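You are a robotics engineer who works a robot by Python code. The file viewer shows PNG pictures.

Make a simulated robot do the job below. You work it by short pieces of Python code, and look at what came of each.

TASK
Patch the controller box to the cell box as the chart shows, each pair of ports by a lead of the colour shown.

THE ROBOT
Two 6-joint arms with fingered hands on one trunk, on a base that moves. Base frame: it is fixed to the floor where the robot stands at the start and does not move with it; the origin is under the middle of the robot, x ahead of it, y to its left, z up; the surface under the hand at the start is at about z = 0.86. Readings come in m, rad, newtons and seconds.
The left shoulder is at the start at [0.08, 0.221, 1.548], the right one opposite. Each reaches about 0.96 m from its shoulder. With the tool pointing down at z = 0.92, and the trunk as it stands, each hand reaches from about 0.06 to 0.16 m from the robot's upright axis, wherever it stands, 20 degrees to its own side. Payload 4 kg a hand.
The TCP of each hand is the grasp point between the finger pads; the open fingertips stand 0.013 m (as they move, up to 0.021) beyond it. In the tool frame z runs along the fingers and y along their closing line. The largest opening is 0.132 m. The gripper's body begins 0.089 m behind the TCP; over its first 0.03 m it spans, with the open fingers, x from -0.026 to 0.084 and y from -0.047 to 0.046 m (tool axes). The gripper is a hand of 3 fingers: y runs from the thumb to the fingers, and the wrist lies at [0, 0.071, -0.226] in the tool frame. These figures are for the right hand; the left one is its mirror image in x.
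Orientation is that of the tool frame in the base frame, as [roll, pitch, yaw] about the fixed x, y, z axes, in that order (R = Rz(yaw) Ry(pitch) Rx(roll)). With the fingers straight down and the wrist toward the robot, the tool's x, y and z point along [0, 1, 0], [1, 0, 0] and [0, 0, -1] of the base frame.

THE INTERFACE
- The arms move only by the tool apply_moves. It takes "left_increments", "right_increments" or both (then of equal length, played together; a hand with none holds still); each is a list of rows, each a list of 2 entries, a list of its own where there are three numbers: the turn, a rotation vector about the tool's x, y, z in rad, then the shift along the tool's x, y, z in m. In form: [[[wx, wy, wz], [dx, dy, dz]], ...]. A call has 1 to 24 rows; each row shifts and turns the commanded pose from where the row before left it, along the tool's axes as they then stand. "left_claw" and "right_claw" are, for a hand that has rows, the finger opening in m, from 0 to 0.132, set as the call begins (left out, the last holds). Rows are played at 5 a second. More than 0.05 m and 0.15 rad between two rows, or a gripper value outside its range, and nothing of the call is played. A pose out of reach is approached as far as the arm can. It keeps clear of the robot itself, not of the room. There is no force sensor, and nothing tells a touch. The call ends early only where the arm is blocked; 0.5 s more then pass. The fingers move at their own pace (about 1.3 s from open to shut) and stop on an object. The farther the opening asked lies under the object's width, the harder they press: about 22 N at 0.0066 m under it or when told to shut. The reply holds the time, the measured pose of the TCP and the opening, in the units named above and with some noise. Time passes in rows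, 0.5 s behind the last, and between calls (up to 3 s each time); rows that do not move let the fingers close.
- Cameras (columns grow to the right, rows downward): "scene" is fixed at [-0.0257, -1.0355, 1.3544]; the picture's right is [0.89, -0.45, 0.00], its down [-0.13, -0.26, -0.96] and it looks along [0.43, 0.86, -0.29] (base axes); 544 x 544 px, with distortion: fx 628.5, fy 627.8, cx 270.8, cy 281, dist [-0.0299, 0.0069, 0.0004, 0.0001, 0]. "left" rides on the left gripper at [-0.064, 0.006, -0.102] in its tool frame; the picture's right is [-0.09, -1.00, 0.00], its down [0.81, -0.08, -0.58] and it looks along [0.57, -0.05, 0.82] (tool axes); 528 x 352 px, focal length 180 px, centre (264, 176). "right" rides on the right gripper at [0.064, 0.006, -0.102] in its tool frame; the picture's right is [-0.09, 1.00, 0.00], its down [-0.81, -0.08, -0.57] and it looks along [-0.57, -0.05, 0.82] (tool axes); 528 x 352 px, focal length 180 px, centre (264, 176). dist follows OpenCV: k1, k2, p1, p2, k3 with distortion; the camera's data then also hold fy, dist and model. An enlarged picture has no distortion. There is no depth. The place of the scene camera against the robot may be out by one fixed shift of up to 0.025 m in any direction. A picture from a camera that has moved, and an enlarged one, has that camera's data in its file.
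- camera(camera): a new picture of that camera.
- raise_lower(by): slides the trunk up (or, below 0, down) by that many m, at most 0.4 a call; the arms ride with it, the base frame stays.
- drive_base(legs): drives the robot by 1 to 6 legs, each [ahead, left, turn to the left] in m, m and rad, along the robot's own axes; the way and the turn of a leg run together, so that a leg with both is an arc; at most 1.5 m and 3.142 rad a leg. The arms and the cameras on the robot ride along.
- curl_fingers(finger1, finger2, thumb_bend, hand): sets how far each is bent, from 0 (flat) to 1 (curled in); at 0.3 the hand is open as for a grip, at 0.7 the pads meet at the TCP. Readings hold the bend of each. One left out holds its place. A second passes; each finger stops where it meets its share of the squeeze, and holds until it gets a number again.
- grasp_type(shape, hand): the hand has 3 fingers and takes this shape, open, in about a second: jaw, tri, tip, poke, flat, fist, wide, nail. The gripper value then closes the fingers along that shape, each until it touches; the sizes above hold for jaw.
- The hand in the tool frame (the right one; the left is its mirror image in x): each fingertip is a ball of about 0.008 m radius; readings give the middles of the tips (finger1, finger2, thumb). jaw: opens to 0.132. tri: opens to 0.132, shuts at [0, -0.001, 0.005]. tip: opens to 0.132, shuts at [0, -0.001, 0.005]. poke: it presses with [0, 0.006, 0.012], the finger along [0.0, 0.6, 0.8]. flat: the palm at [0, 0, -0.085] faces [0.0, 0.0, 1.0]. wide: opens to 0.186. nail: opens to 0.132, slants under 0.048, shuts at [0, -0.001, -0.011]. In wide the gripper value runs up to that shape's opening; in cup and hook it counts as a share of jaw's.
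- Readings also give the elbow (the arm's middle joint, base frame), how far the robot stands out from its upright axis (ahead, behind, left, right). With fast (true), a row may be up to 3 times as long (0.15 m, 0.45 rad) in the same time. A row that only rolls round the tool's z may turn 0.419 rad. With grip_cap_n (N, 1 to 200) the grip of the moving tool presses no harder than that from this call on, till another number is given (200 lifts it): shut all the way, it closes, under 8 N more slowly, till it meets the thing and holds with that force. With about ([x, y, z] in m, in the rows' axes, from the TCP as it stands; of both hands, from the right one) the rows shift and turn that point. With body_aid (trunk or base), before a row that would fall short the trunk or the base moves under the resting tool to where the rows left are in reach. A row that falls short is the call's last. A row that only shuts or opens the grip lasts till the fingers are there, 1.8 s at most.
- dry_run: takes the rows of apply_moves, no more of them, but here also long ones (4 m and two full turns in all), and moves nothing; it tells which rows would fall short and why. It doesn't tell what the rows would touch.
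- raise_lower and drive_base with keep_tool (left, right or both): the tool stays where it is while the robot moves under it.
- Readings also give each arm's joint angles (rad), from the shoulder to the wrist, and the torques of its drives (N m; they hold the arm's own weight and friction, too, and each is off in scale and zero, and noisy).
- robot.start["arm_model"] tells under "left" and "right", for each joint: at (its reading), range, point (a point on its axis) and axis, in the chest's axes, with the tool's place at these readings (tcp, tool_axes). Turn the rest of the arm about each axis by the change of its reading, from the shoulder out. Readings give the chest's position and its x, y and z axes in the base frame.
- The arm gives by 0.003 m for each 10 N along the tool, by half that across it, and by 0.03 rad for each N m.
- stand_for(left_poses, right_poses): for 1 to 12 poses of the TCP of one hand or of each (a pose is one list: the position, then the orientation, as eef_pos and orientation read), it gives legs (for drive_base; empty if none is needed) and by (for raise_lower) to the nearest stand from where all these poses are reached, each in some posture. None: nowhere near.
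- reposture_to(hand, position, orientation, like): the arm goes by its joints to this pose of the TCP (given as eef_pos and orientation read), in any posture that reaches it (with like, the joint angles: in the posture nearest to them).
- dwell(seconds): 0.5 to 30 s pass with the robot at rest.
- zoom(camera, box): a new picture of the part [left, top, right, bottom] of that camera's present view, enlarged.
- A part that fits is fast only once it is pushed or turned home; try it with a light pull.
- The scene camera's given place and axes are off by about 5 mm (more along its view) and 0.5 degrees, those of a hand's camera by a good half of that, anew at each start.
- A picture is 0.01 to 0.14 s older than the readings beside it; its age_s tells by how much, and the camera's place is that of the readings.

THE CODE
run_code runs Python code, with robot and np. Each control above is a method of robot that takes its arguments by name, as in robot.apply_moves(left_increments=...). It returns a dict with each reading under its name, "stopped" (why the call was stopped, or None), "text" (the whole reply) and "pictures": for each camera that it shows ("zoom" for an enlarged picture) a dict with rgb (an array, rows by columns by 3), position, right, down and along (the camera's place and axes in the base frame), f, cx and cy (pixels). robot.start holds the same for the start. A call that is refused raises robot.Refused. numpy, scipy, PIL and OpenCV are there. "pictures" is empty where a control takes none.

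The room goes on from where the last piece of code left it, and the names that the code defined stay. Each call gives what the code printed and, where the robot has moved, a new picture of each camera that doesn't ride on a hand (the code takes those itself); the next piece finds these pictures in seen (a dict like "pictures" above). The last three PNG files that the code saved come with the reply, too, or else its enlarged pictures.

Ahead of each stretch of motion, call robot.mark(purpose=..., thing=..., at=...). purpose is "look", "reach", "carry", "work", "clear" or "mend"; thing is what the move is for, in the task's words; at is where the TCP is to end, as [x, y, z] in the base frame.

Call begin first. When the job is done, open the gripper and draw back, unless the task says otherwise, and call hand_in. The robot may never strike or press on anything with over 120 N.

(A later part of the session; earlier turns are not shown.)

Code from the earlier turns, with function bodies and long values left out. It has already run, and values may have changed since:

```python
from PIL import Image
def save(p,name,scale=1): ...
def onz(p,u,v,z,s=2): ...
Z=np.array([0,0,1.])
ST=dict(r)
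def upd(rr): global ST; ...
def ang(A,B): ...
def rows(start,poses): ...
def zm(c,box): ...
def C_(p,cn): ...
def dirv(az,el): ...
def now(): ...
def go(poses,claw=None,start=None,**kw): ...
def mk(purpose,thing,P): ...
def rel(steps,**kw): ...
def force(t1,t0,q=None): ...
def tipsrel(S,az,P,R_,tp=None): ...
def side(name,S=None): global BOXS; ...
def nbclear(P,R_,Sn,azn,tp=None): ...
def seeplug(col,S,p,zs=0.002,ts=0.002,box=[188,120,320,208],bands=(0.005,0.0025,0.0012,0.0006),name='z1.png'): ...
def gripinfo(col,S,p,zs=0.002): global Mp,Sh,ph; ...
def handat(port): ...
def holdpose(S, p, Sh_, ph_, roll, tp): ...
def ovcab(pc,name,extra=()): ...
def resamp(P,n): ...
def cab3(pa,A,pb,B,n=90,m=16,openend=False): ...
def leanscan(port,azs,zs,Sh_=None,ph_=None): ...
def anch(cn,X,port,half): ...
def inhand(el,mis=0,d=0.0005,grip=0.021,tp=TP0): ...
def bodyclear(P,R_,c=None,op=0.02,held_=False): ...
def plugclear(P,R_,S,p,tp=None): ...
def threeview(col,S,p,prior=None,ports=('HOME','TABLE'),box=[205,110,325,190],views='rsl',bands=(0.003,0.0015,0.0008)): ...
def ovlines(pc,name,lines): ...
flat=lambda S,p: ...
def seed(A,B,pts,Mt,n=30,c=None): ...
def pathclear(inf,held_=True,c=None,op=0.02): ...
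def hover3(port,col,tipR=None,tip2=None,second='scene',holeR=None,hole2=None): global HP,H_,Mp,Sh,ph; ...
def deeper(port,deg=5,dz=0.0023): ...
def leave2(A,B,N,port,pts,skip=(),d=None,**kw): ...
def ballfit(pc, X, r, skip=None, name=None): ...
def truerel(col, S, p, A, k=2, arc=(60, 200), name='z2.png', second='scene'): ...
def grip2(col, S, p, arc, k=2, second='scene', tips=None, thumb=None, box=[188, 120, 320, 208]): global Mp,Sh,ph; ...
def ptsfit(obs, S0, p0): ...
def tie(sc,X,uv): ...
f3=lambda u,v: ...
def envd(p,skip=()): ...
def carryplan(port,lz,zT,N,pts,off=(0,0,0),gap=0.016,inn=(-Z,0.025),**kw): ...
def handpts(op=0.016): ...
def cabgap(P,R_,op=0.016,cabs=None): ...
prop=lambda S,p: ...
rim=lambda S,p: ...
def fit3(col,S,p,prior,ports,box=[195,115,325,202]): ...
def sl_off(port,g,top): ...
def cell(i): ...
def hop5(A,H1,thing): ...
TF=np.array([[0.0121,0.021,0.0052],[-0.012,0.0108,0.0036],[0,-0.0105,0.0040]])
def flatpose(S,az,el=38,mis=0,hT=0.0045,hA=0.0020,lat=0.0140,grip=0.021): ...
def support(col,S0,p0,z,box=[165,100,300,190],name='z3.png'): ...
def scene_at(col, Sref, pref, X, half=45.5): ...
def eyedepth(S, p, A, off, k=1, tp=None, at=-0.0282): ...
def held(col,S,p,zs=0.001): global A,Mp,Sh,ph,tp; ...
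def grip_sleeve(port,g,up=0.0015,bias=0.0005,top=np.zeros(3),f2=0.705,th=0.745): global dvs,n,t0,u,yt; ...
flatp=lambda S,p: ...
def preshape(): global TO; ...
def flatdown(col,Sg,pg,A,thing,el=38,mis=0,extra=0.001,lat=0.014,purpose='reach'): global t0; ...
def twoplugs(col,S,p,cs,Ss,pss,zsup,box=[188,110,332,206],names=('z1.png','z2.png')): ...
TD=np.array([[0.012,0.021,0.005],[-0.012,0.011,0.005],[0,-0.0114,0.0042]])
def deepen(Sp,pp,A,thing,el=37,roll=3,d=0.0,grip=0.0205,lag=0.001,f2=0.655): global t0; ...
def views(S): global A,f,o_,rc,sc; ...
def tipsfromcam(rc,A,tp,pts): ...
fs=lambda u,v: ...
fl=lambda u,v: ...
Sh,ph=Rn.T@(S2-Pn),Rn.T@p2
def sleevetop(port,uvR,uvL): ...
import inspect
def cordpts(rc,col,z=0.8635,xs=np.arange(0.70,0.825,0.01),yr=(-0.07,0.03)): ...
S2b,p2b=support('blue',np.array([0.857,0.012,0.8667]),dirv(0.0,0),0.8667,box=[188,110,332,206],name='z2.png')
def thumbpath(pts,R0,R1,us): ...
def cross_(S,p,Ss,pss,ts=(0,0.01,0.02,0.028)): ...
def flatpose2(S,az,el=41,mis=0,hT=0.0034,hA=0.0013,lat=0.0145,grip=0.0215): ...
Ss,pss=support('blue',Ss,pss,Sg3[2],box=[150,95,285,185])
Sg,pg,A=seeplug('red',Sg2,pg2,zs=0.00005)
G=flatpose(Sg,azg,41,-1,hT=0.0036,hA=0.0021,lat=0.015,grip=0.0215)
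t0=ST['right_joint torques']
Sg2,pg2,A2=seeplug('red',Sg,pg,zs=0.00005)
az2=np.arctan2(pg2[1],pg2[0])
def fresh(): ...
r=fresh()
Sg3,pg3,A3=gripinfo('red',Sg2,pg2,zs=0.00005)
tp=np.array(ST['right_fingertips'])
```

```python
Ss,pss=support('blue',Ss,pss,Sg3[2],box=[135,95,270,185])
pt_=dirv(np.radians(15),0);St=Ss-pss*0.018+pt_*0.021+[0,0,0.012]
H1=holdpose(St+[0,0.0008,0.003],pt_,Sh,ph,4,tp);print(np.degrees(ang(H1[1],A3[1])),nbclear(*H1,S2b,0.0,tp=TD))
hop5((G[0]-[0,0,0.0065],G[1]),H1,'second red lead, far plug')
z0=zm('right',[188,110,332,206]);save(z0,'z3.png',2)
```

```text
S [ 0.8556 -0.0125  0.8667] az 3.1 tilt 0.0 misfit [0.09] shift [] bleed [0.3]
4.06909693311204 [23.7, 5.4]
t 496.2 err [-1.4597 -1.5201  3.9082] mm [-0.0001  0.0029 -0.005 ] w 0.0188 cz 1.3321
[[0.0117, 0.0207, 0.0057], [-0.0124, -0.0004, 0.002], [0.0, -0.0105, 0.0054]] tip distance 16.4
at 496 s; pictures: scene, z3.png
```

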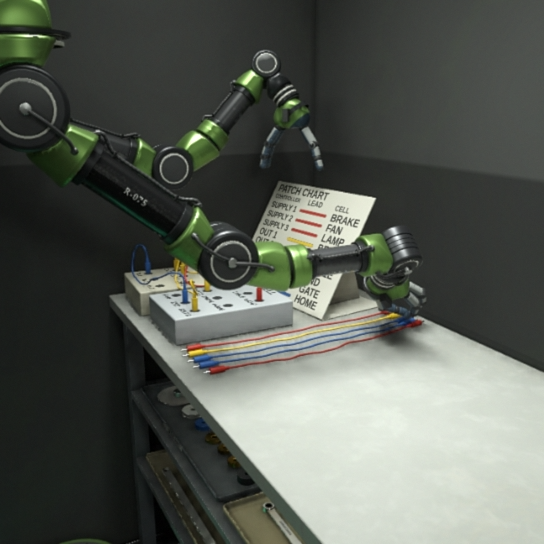

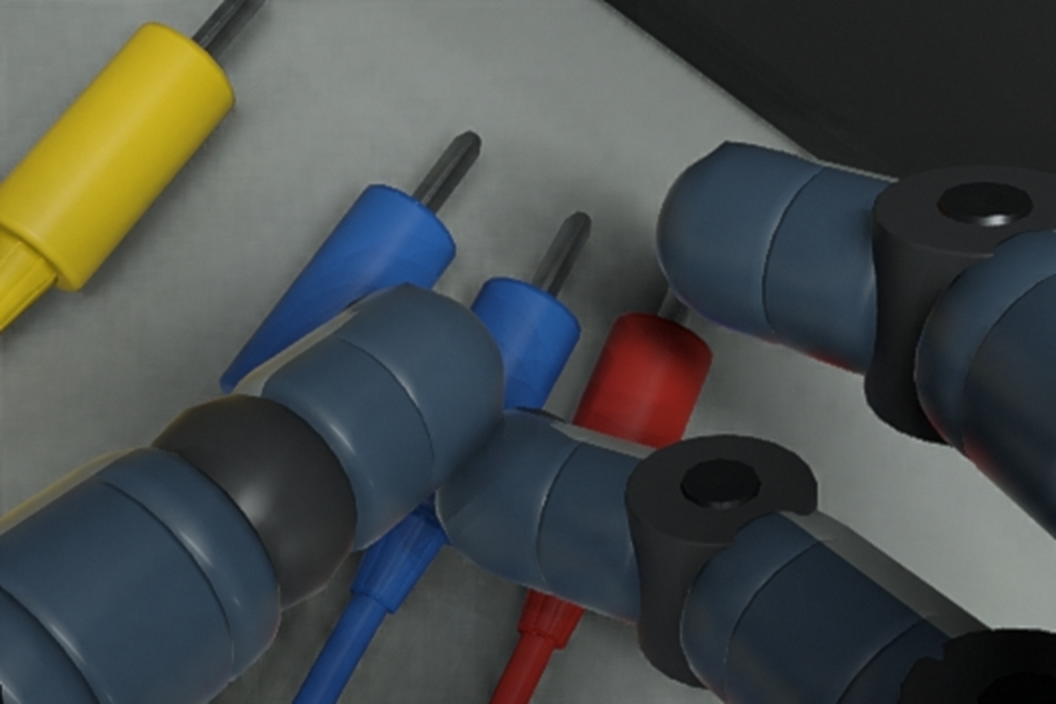

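```python
Pn,Rn=now();S6,p6=held('red',Pn+Rn@Sh,Rn@ph,zs=0.001);cross_(S6,p6,Ss,pss);print((Pn-H1[0])*1e3)
```

```text
S [ 0.8587 -0.021   0.8729] az 10.0 tilt 4.6 misfit [0.139] shift [] bleed [-0.8]
[[0.0117, 0.0207, 0.0057], [-0.0124, -0.0004, 0.002], [0.0, -0.0105, 0.0054]] tip distance 16.4 [12.2 24.3 46.5] axial 5.0 finger 1 over shoulder -7.3
[[-2.6, -8.7, 6.2], [7.3, -9.9, 5.4], [17.2, -11.1, 4.6], [25.1, -12.0, 3.9]]
[-2.5963  0.0655  2.9002]
at 496 s; pictures: z1.png, z2.png
```

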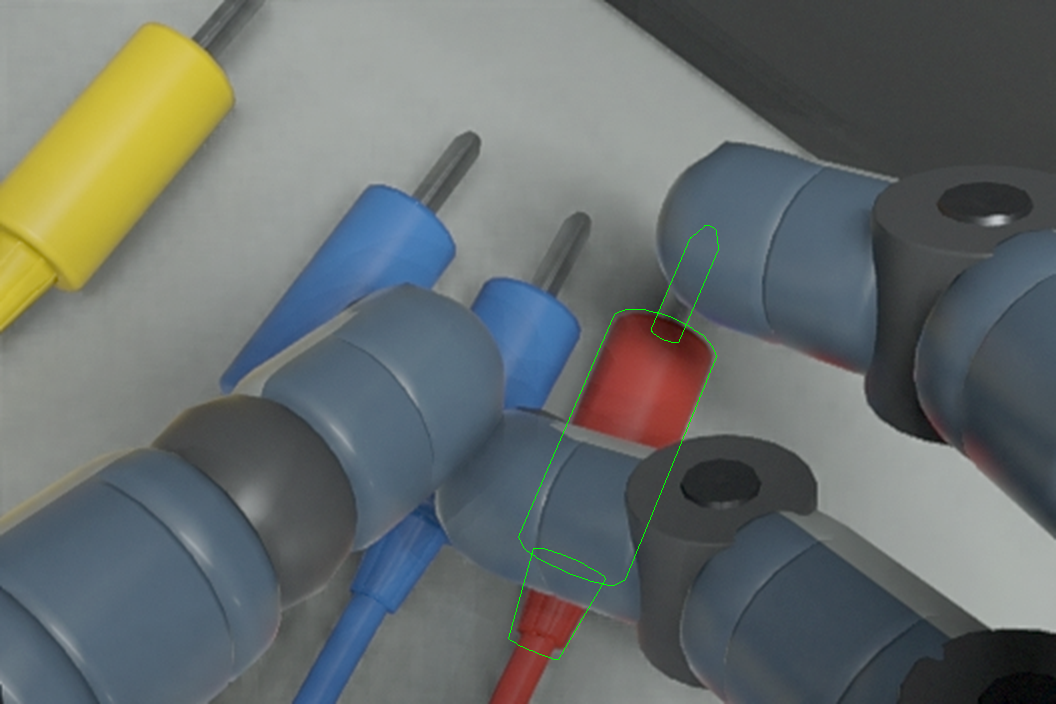

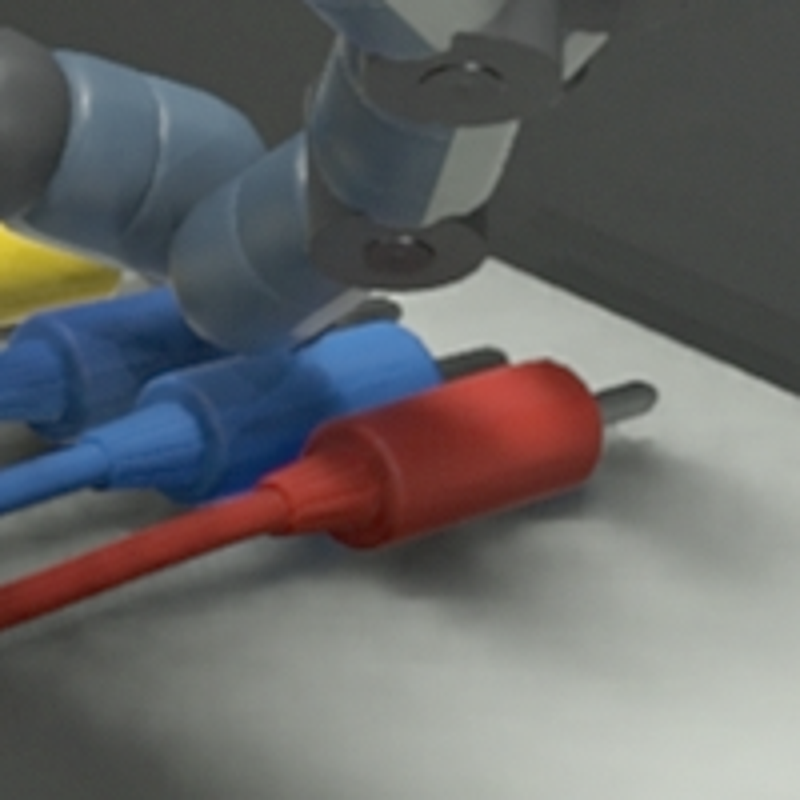

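```python
Sr,pr=support('red',np.array([0.862,-0.025,0.8667]),dirv(0.15,0),0.8667,box=[188,120,332,216],name='z1.png')
Ss,pss=support('blue',np.array([0.8556,-0.0095,0.8667]),dirv(0.08,0),0.8667,box=[188,110,332,206],name='z2.png')
z_=zm('right',[170,130,330,290]);rc=C_(z_,'right');save(z_,'z3.png',2)
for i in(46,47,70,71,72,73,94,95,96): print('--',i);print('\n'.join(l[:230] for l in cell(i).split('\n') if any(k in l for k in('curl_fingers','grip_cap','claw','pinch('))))
```

```text
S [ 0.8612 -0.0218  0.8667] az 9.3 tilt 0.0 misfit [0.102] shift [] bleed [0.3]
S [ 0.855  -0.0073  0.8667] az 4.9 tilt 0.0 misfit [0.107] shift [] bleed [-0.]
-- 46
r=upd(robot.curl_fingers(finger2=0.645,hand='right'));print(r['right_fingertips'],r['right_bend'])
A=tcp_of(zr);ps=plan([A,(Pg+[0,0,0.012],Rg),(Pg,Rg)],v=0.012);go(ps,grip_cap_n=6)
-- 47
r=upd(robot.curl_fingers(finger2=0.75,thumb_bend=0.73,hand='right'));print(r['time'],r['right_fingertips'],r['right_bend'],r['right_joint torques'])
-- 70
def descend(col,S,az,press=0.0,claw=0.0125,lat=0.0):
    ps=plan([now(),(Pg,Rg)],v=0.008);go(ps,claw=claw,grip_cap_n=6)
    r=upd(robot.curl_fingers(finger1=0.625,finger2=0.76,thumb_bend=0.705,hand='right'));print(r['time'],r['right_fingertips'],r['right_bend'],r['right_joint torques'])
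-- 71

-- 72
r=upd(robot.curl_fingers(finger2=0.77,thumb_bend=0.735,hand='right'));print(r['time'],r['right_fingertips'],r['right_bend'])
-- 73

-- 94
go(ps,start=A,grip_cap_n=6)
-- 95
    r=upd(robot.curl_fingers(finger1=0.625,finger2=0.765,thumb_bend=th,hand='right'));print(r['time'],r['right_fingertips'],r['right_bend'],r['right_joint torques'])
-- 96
at 496 s; pictures: z1.png, z2.png, z3.png
```

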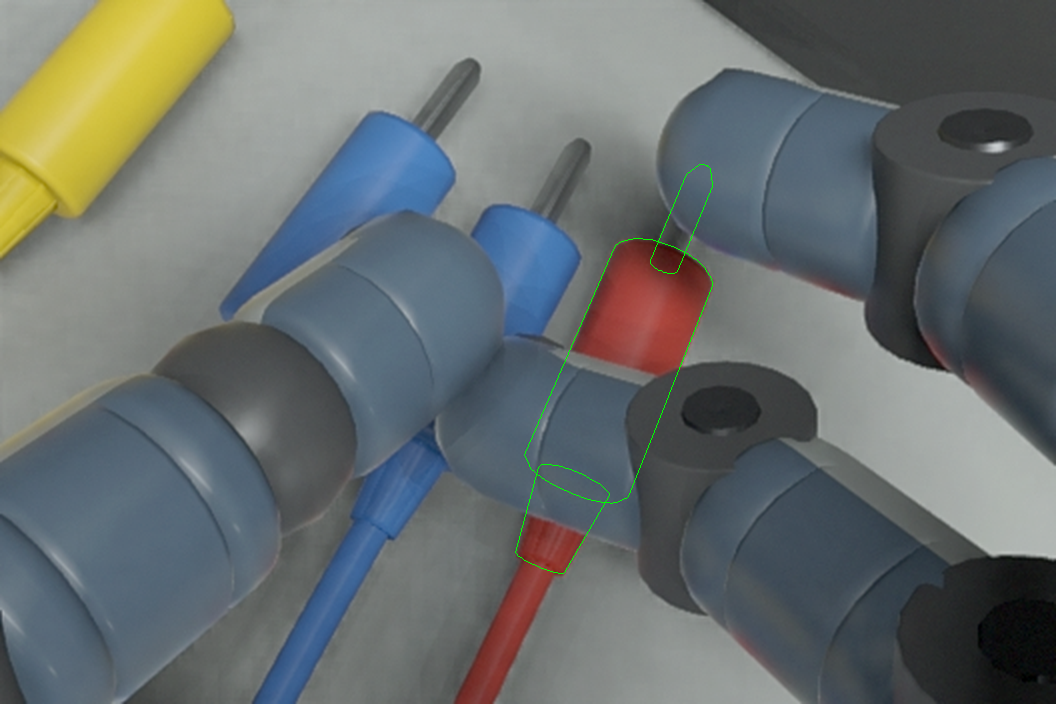

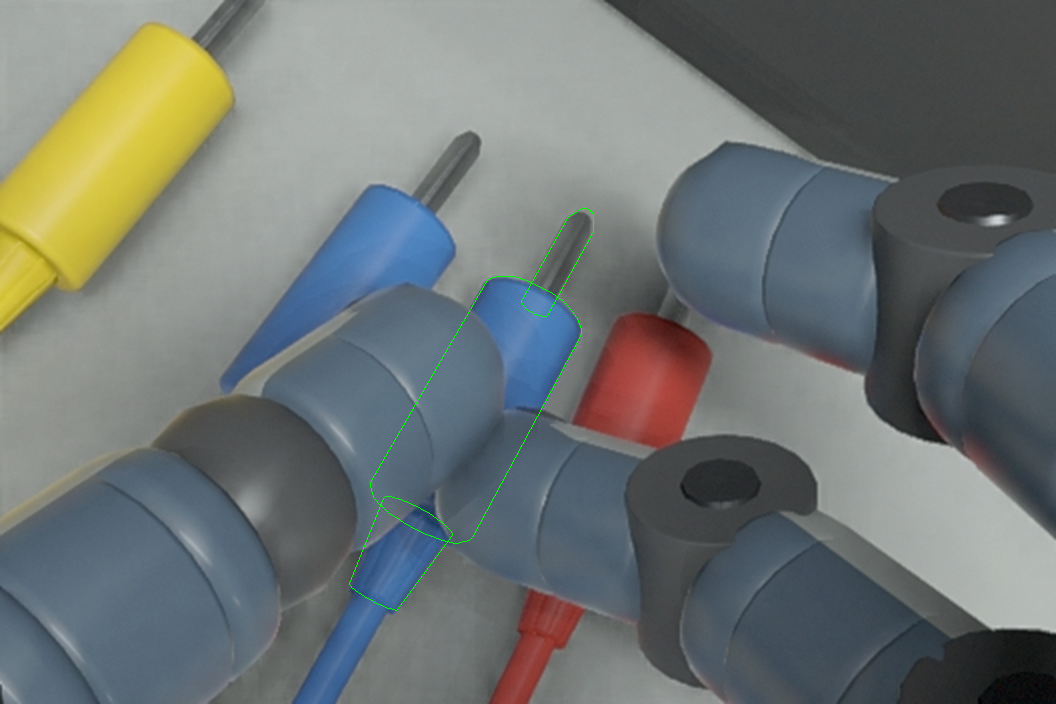

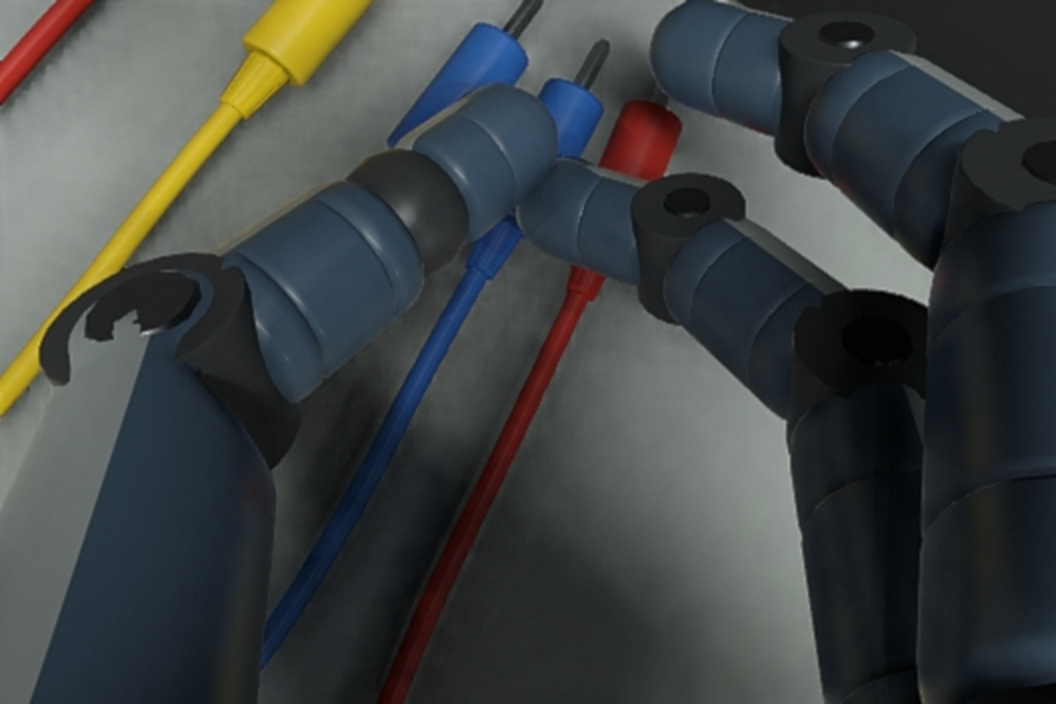

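```python
cr=np.array([onz(rc,*q,z) for q,z in zip([(578,305),(545,370),(505,460),(460,555)],(0.8665,0.866,0.865,0.864))]);yr=np.interp(0.802,cr[::-1,0],cr[::-1,1]);print(yr)
dv=np.array([-0.004,-0.023,0]);G=flatpose(Sr+dv,np.radians(9),41,3,hT=0.0036,hA=0.0021,lat=0.015);TG=G[0]+G[1]@TF[2];print(TG)
mk('mend','second red lead, far plug that slipped',G[0]);preshape();A=now();T1=np.array([0.802,yr+0.0062,0.8706])
pts=[(0.822,-0.010,0.888),T1+[0.004,0.003,0.011],T1+[0,0.0005,0.002],T1+dv*0.1-Z*0.0004,T1+dv*0.45-Z*0.0004,T1+dv*0.85-Z*0.0004,T1+dv*1.03,T1+dv+[0,0.002,0.007],T1+dv+[0.012,0.006,0.014],TG+[-0.008,0,0.014],TG+[0,0,0.012]]
ps=thumbpath(pts,A[1],G[1],[0.4,0.9]+[1]*9);go(ps,start=A,grip_cap_n=9)
```

```text
-0.031106322041724793
[ 0.8334 -0.0334  0.8703]
[[0.0117, 0.0207, 0.0057], [-0.0121, 0.0213, 0.0047], [-0.0001, -0.0106, 0.004]]
t 500.0 err [-2.0072 -0.1108 -1.4156] mm [ 0.0008 -0.0014  0.0063] w 0.0197 cz 1.3321
at 500 s; pictures: scene, 2082_zoom.png
```

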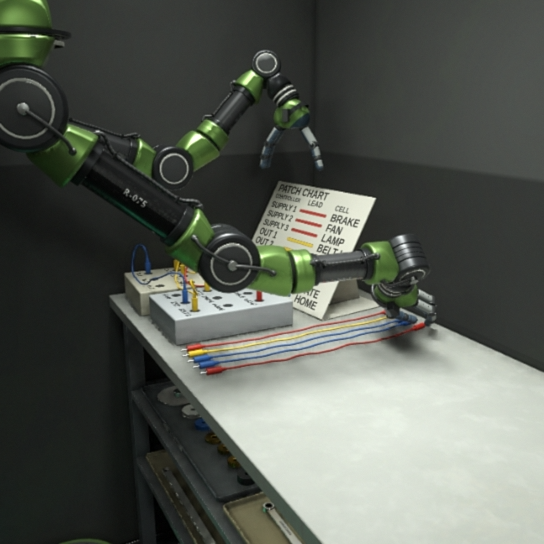

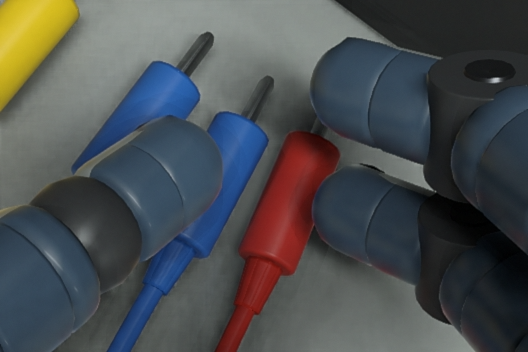

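```python
save(zm('right',[165,85,335,215]),'z3.png',2)
Sg,pg,A=seeplug('red',Sr+dv,dirv(0.15,0),zs=0.00005,bands=(0.008,0.005,0.0025,0.0012,0.0006));print(tipsrel(Sg,np.arctan2(pg[1],pg[0]),*A).tolist())
Ss,pss=support('blue',Ss,pss,Sg[2],box=[150,95,285,185],name='z2.png');azs=np.arctan2(pss[1],pss[0]);azg=np.arctan2(pg[1],pg[0])
for mis in(0,3):
    G=flatpose(Sg,azg,41,mis,hT=0.0036,hA=0.0021,lat=0.015);print(mis,nbclear(*G,Ss,azs),bodyclear(*G))
```

```text
S [ 0.8558 -0.0392  0.8668] az 13.2 tilt 0.1 misfit [0.102] shift [] bleed [0.1]
[[2.7, -11.6, 29.9], [16.7, -22.8, 14.3], [20.8, 11.0, 13.0]]
S [ 0.855  -0.0077  0.8667] az 5.9 tilt -0.0 misfit [0.09] shift [] bleed [0.4]
0 [38.5, 0.1] ([0.16, 0.8, 0.0, 0.73, 0.79, -1.43, 0.33], 0.57, {'table': 0})
3 [38.2, 1.1] ([0.16, 0.83, 0.0, 0.66, 0.8, -1.45, 0.26], 0.55, {'table': 0})
at 500 s; pictures: z3.png, z1.png, z2.png
```

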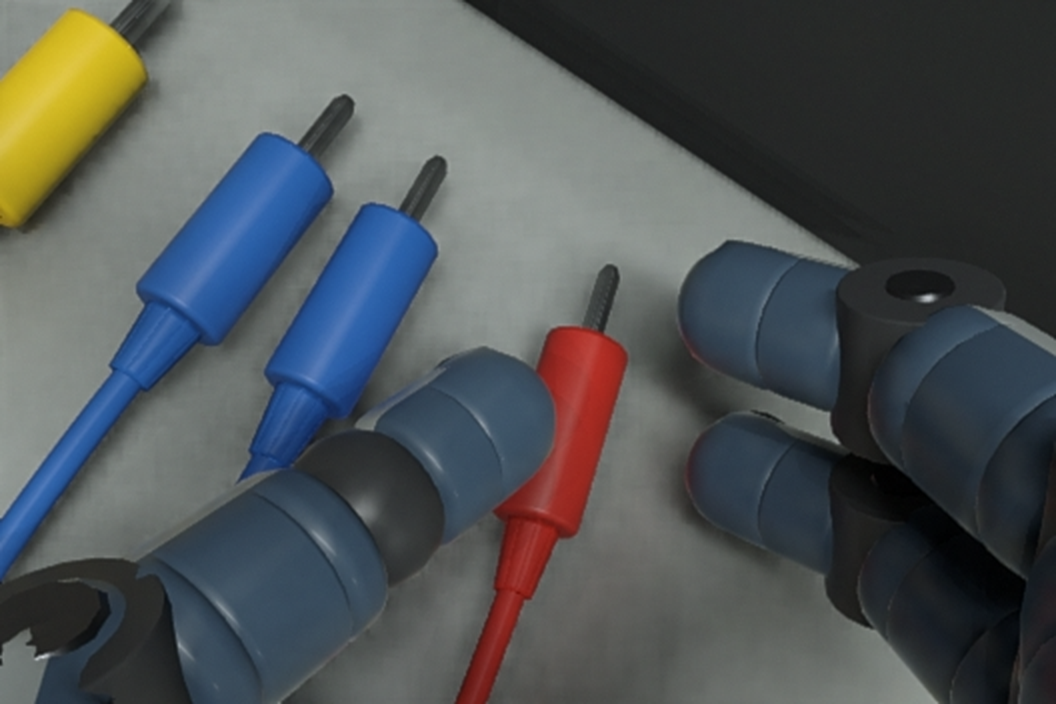

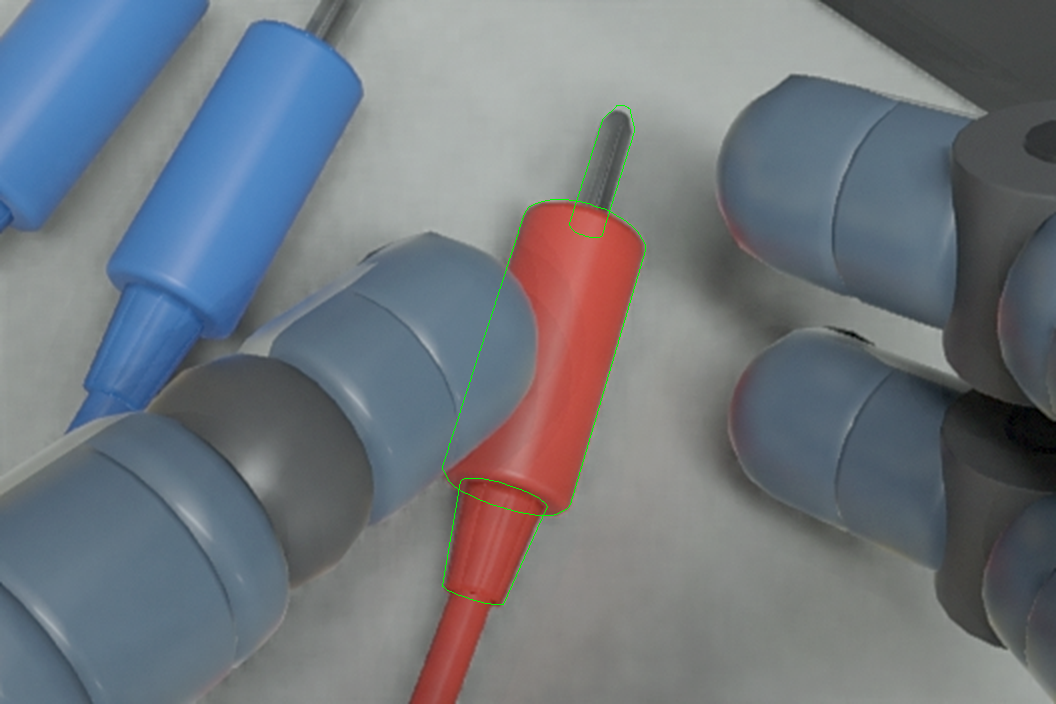

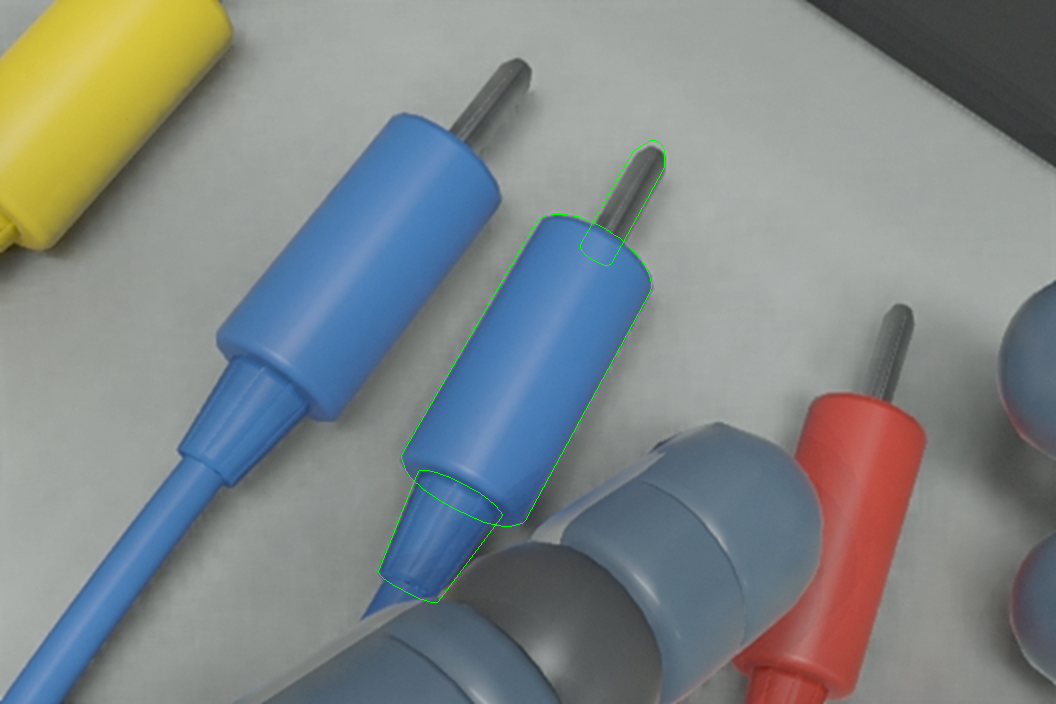

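```python
G=flatpose(Sg,azg,41,1,hT=0.0036,hA=0.0016,lat=0.015,grip=0.021);left_=np.cross(Z,dirv(azg,0))
t0=ST['right_joint torques'];ps=[(G[0]+Z*0.008+left_*0.0005,G[1]),(G[0]+Z*0.004+left_*0.0005,G[1]),(G[0],G[1]),(G[0]-Z*0.0035,G[1])];mk('mend','second red lead, far plug',G[0]);go(ps,start=A);print(force(ST['right_joint torques'],t0),ST['right_fingertips'])
Sg2,pg2,A2=seeplug('red',Sg,pg,zs=0.00005);az2=np.arctan2(pg2[1],pg2[0]);tr=tipsrel(Sg2,az2,*A2,tp=ST['right_fingertips']);print(tr.tolist(),(A2[0]-G[0])*1e3)
if tr[2,2]<4.6 and 2.6<tr[1,2]<5 and 18<tr[2,0]<25:
    r=upd(robot.curl_fingers(finger2=0.72,hand='right'));print(r['right_bend'],r['right_fingertips'])
```

```text
t 501.4 err [1.5994 0.6233 3.943 ] mm [ 0.005  -0.0065  0.0027] w 0.0184 cz 1.3326
[-0.5386 -2.2667 -4.8638] [[0.0117, 0.0207, 0.0057], [-0.0121, 0.0213, 0.0047], [-0.0004, -0.0102, 0.0039]]
S [ 0.856  -0.0385  0.8667] az 13.2 tilt 0.1 misfit [0.115] shift [] bleed [0.3]
[[1.6, -6.3, 18.9], [15.2, -17.6, 3.0], [20.5, 15.6, 2.5]] [ 1.3201  1.8718 -1.3375]
[0.62, 0.67, 0.7] [[0.0117, 0.0207, 0.0057], [-0.0117, 0.0131, 0.0052], [0.0001, -0.0099, 0.0049]]
at 503 s; pictures: scene, z1.png
```

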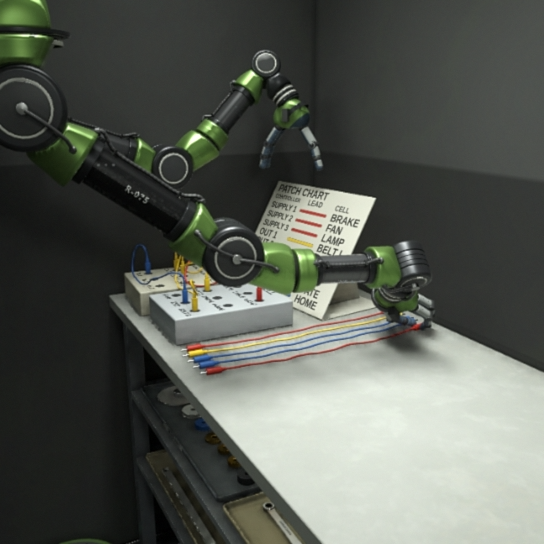

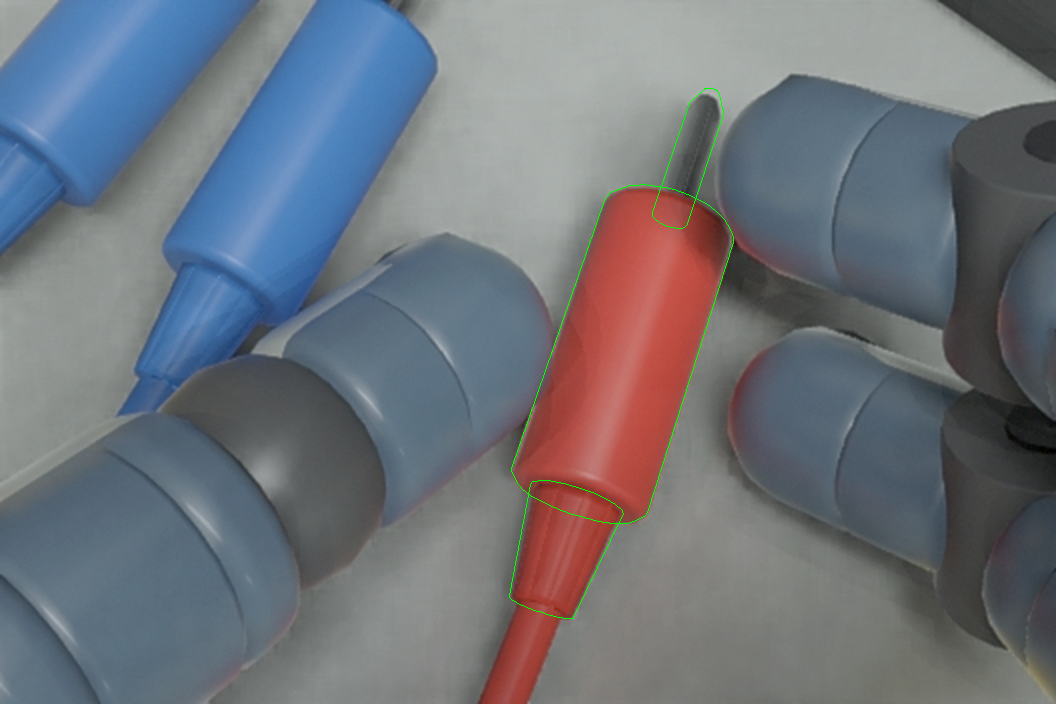

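```python
Sg3,pg3,A3=gripinfo('red',Sg2,pg2,zs=0.00005);tp=np.array(ST['right_fingertips']);print(tipsrel(Sg3,np.arctan2(pg3[1],pg3[0]),*A3,tp=tp).tolist(),force(ST['right_joint torques'],t0),(A3[0]-G[0])*1e3);zA=side('z2.png',Sg3+[-0.015,0.005,0.008])
```

```text
S [ 0.8556 -0.0402  0.8668] az 10.4 tilt 0.2 misfit [0.127] shift [] bleed [0.3]
tips [[0.0117, 0.0207, 0.0057], [-0.0117, 0.0131, 0.0052], [0.0001, -0.0099, 0.0049]] d,grip,angle [ 2.6 18.9 41.5] axial A-T -3.1 tip distance 25.9
[[1.6, -7.3, 20.1], [17.3, -11.9, 1.8], [20.4, 13.7, 3.5]] [-0.6972 -0.3252 -6.1894] [ 0.8116 -0.7888 -0.0939]
at 503 s; pictures: z1.png, z2.png
```

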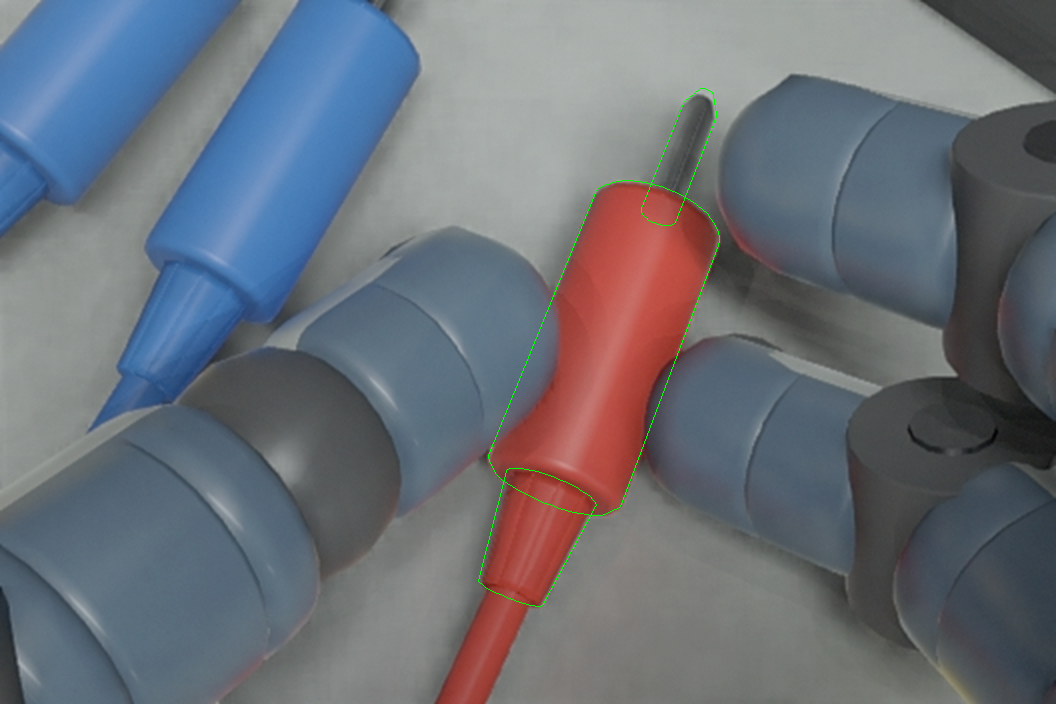

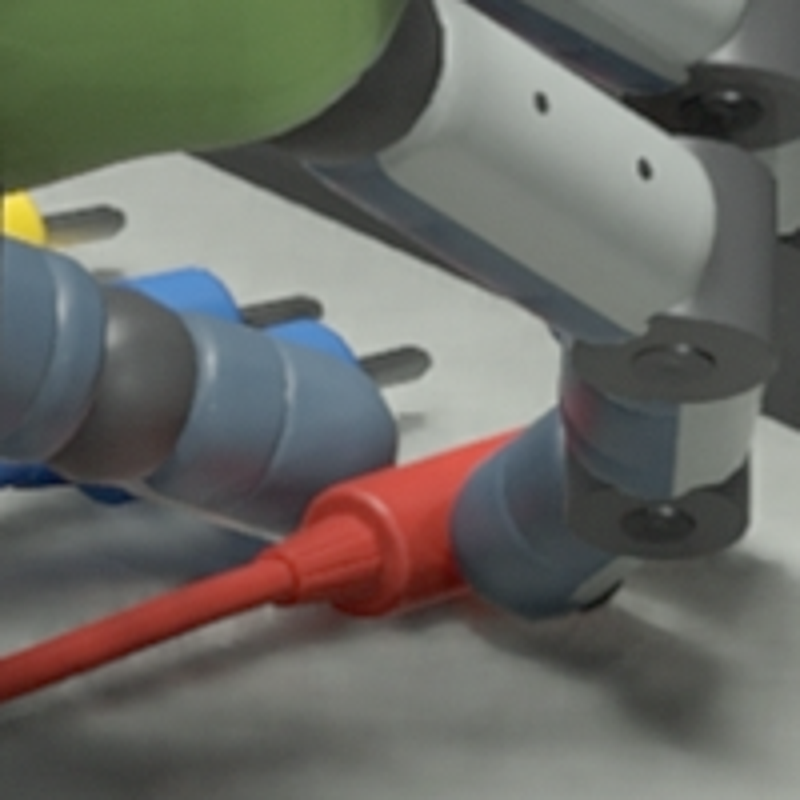

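```python
mk('carry','second red lead, far plug',now()[0]+Z*0.006);zq=[zm('right',[215,135,305,195])]
rel([Z*0.003,Z*0.004,Z*0.004]);zq.append(zm('right',[215,135,305,195]));print(zq[-1].get('age_s'))
```

```text
t 504.0 None moved [0.7777 0.783  8.8393] asked [ 0.  0. 11.] [[0.0117, 0.0207, 0.0057], [-0.0109, 0.0106, 0.0042], [0.0003, -0.0111, 0.0046]] [0.62, 0.69, 0.69] [1.25, 21.86, -1.18, 7.43, 0.72, 0.32, -0.02]
0.023
at 504 s; pictures: scene, 2097_zoom.png, 2099_zoom.png, 2100_zoom.png
```

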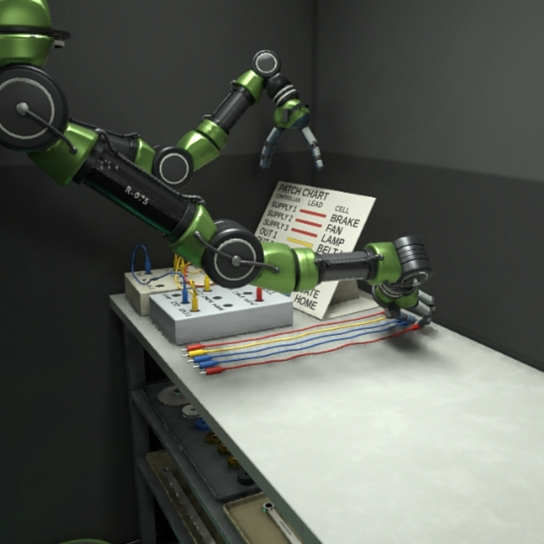

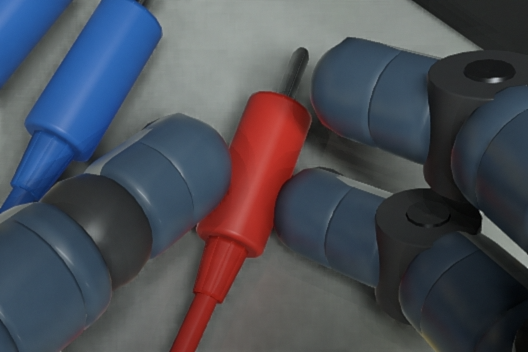

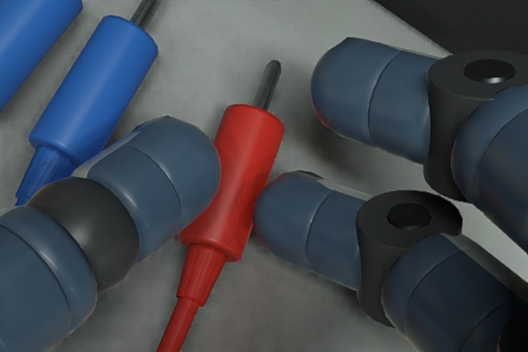

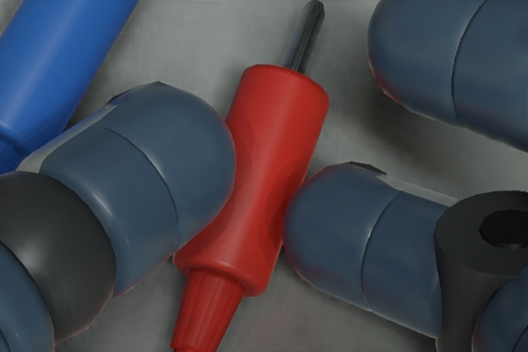

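```python
zq.append(zm('right',[215,135,305,195]));Image.fromarray(np.hstack([z['rgb'] for z in zq])).save('z3.png')
Pn,Rn=now();S6,p6=held('red',Pn+Rn@Sh,Rn@ph,zs=0.001)
```

```text
S [ 0.8552 -0.0366  0.8687] az 12.4 tilt 3.6 misfit [0.118] shift [] bleed [-0.2]
[[0.0117, 0.0207, 0.0057], [-0.0109, 0.0106, 0.0042], [0.0003, -0.0111, 0.0046]] tip distance 24.4 [10.9 18.6 44.7] axial -1.4 finger 1 over shoulder -8.8
at 504 s; pictures: z3.png, z1.png, z2.png
```

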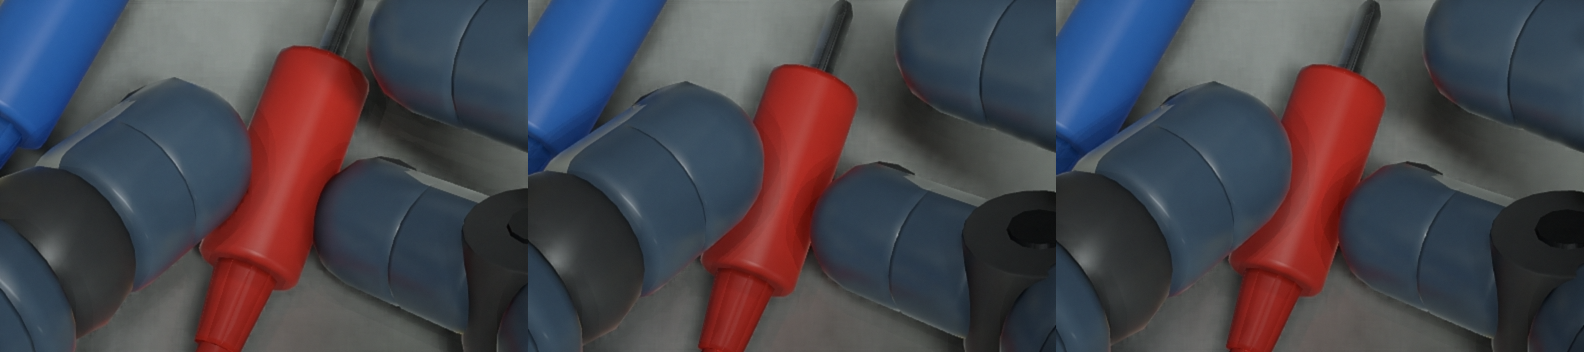

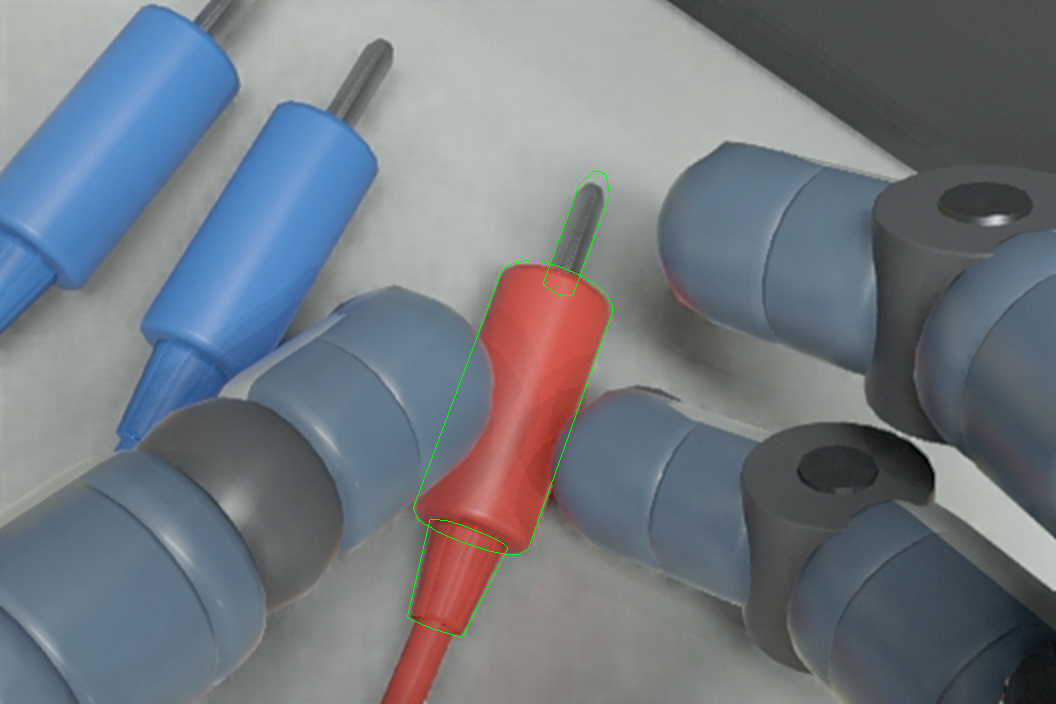

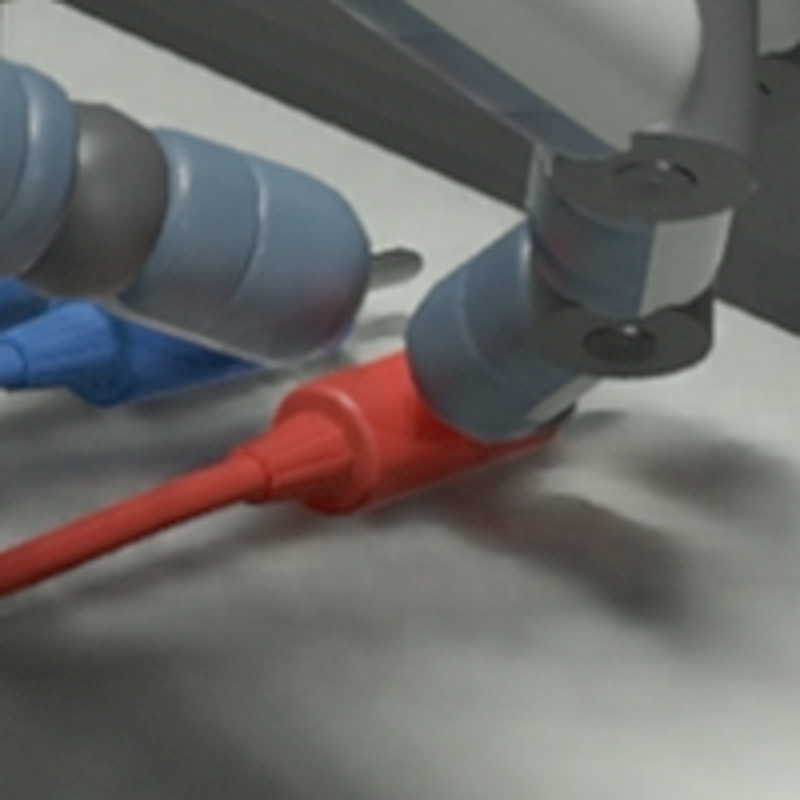

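```python
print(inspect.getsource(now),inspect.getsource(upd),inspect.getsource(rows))
ms=[now() for k in range(3)];print([np.round(m[0]*1e3,1).tolist() for m in ms])
Sg,pg,A=seeplug('red',np.array([0.856,-0.0375,0.8667]),dirv(0.2,0),zs=0.00005);azg=np.arctan2(pg[1],pg[0]);print(tipsrel(Sg,azg,*A).tolist())
Ss,pss=support('blue',Ss,pss,Sg[2],box=[150,95,285,185],name='z2.png');azs=np.arctan2(pss[1],pss[0])
S2b,p2b=support('blue',np.array([0.8554,0.0089,0.8667]),dirv(0,0),Sg[2],box=[150,95,285,185],name='z3.png')
a,b=inhand(37,0,d=0,grip=0.0205,tp=TD)
for back in(0.016,0.020,0.024):
  for azt in(13,20):
    pt_=dirv(np.radians(azt),0);St=Ss-pss*back+pt_*0.0205+[0,0,0.012];print(back,azt,[(ro,nbclear(*holdpose(St,pt_,a,b,ro,TD),S2b,0.0,tp=TD)[1],nbclear(*holdpose(St,pt_,a,b,ro,TD),Ss,azs,tp=TD)) for ro in(4,9,14)])
```

```text
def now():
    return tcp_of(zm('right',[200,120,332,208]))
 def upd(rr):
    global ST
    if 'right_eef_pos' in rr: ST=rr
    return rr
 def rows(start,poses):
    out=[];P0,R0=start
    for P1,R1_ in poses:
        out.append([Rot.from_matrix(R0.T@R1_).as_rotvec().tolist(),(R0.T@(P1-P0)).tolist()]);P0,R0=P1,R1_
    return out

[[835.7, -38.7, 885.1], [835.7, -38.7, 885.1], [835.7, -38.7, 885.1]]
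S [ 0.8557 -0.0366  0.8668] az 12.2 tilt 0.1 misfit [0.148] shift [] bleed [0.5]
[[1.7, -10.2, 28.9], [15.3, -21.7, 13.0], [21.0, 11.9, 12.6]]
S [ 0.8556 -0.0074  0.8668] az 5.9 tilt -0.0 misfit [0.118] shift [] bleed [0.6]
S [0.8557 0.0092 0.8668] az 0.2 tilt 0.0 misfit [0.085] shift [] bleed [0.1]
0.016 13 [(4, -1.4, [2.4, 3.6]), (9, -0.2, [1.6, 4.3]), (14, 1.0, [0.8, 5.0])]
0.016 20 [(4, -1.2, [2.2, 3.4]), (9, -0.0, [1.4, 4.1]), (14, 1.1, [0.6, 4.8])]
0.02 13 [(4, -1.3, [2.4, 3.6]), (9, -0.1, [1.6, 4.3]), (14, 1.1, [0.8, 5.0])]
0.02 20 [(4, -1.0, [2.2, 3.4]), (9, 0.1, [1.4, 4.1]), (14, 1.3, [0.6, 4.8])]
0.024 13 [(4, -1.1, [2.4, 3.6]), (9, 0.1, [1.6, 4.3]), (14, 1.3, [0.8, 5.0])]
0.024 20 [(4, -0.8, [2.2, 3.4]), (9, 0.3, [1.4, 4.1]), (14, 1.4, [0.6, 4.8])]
at 504 s; pictures: z1.png, z2.png, z3.png
```

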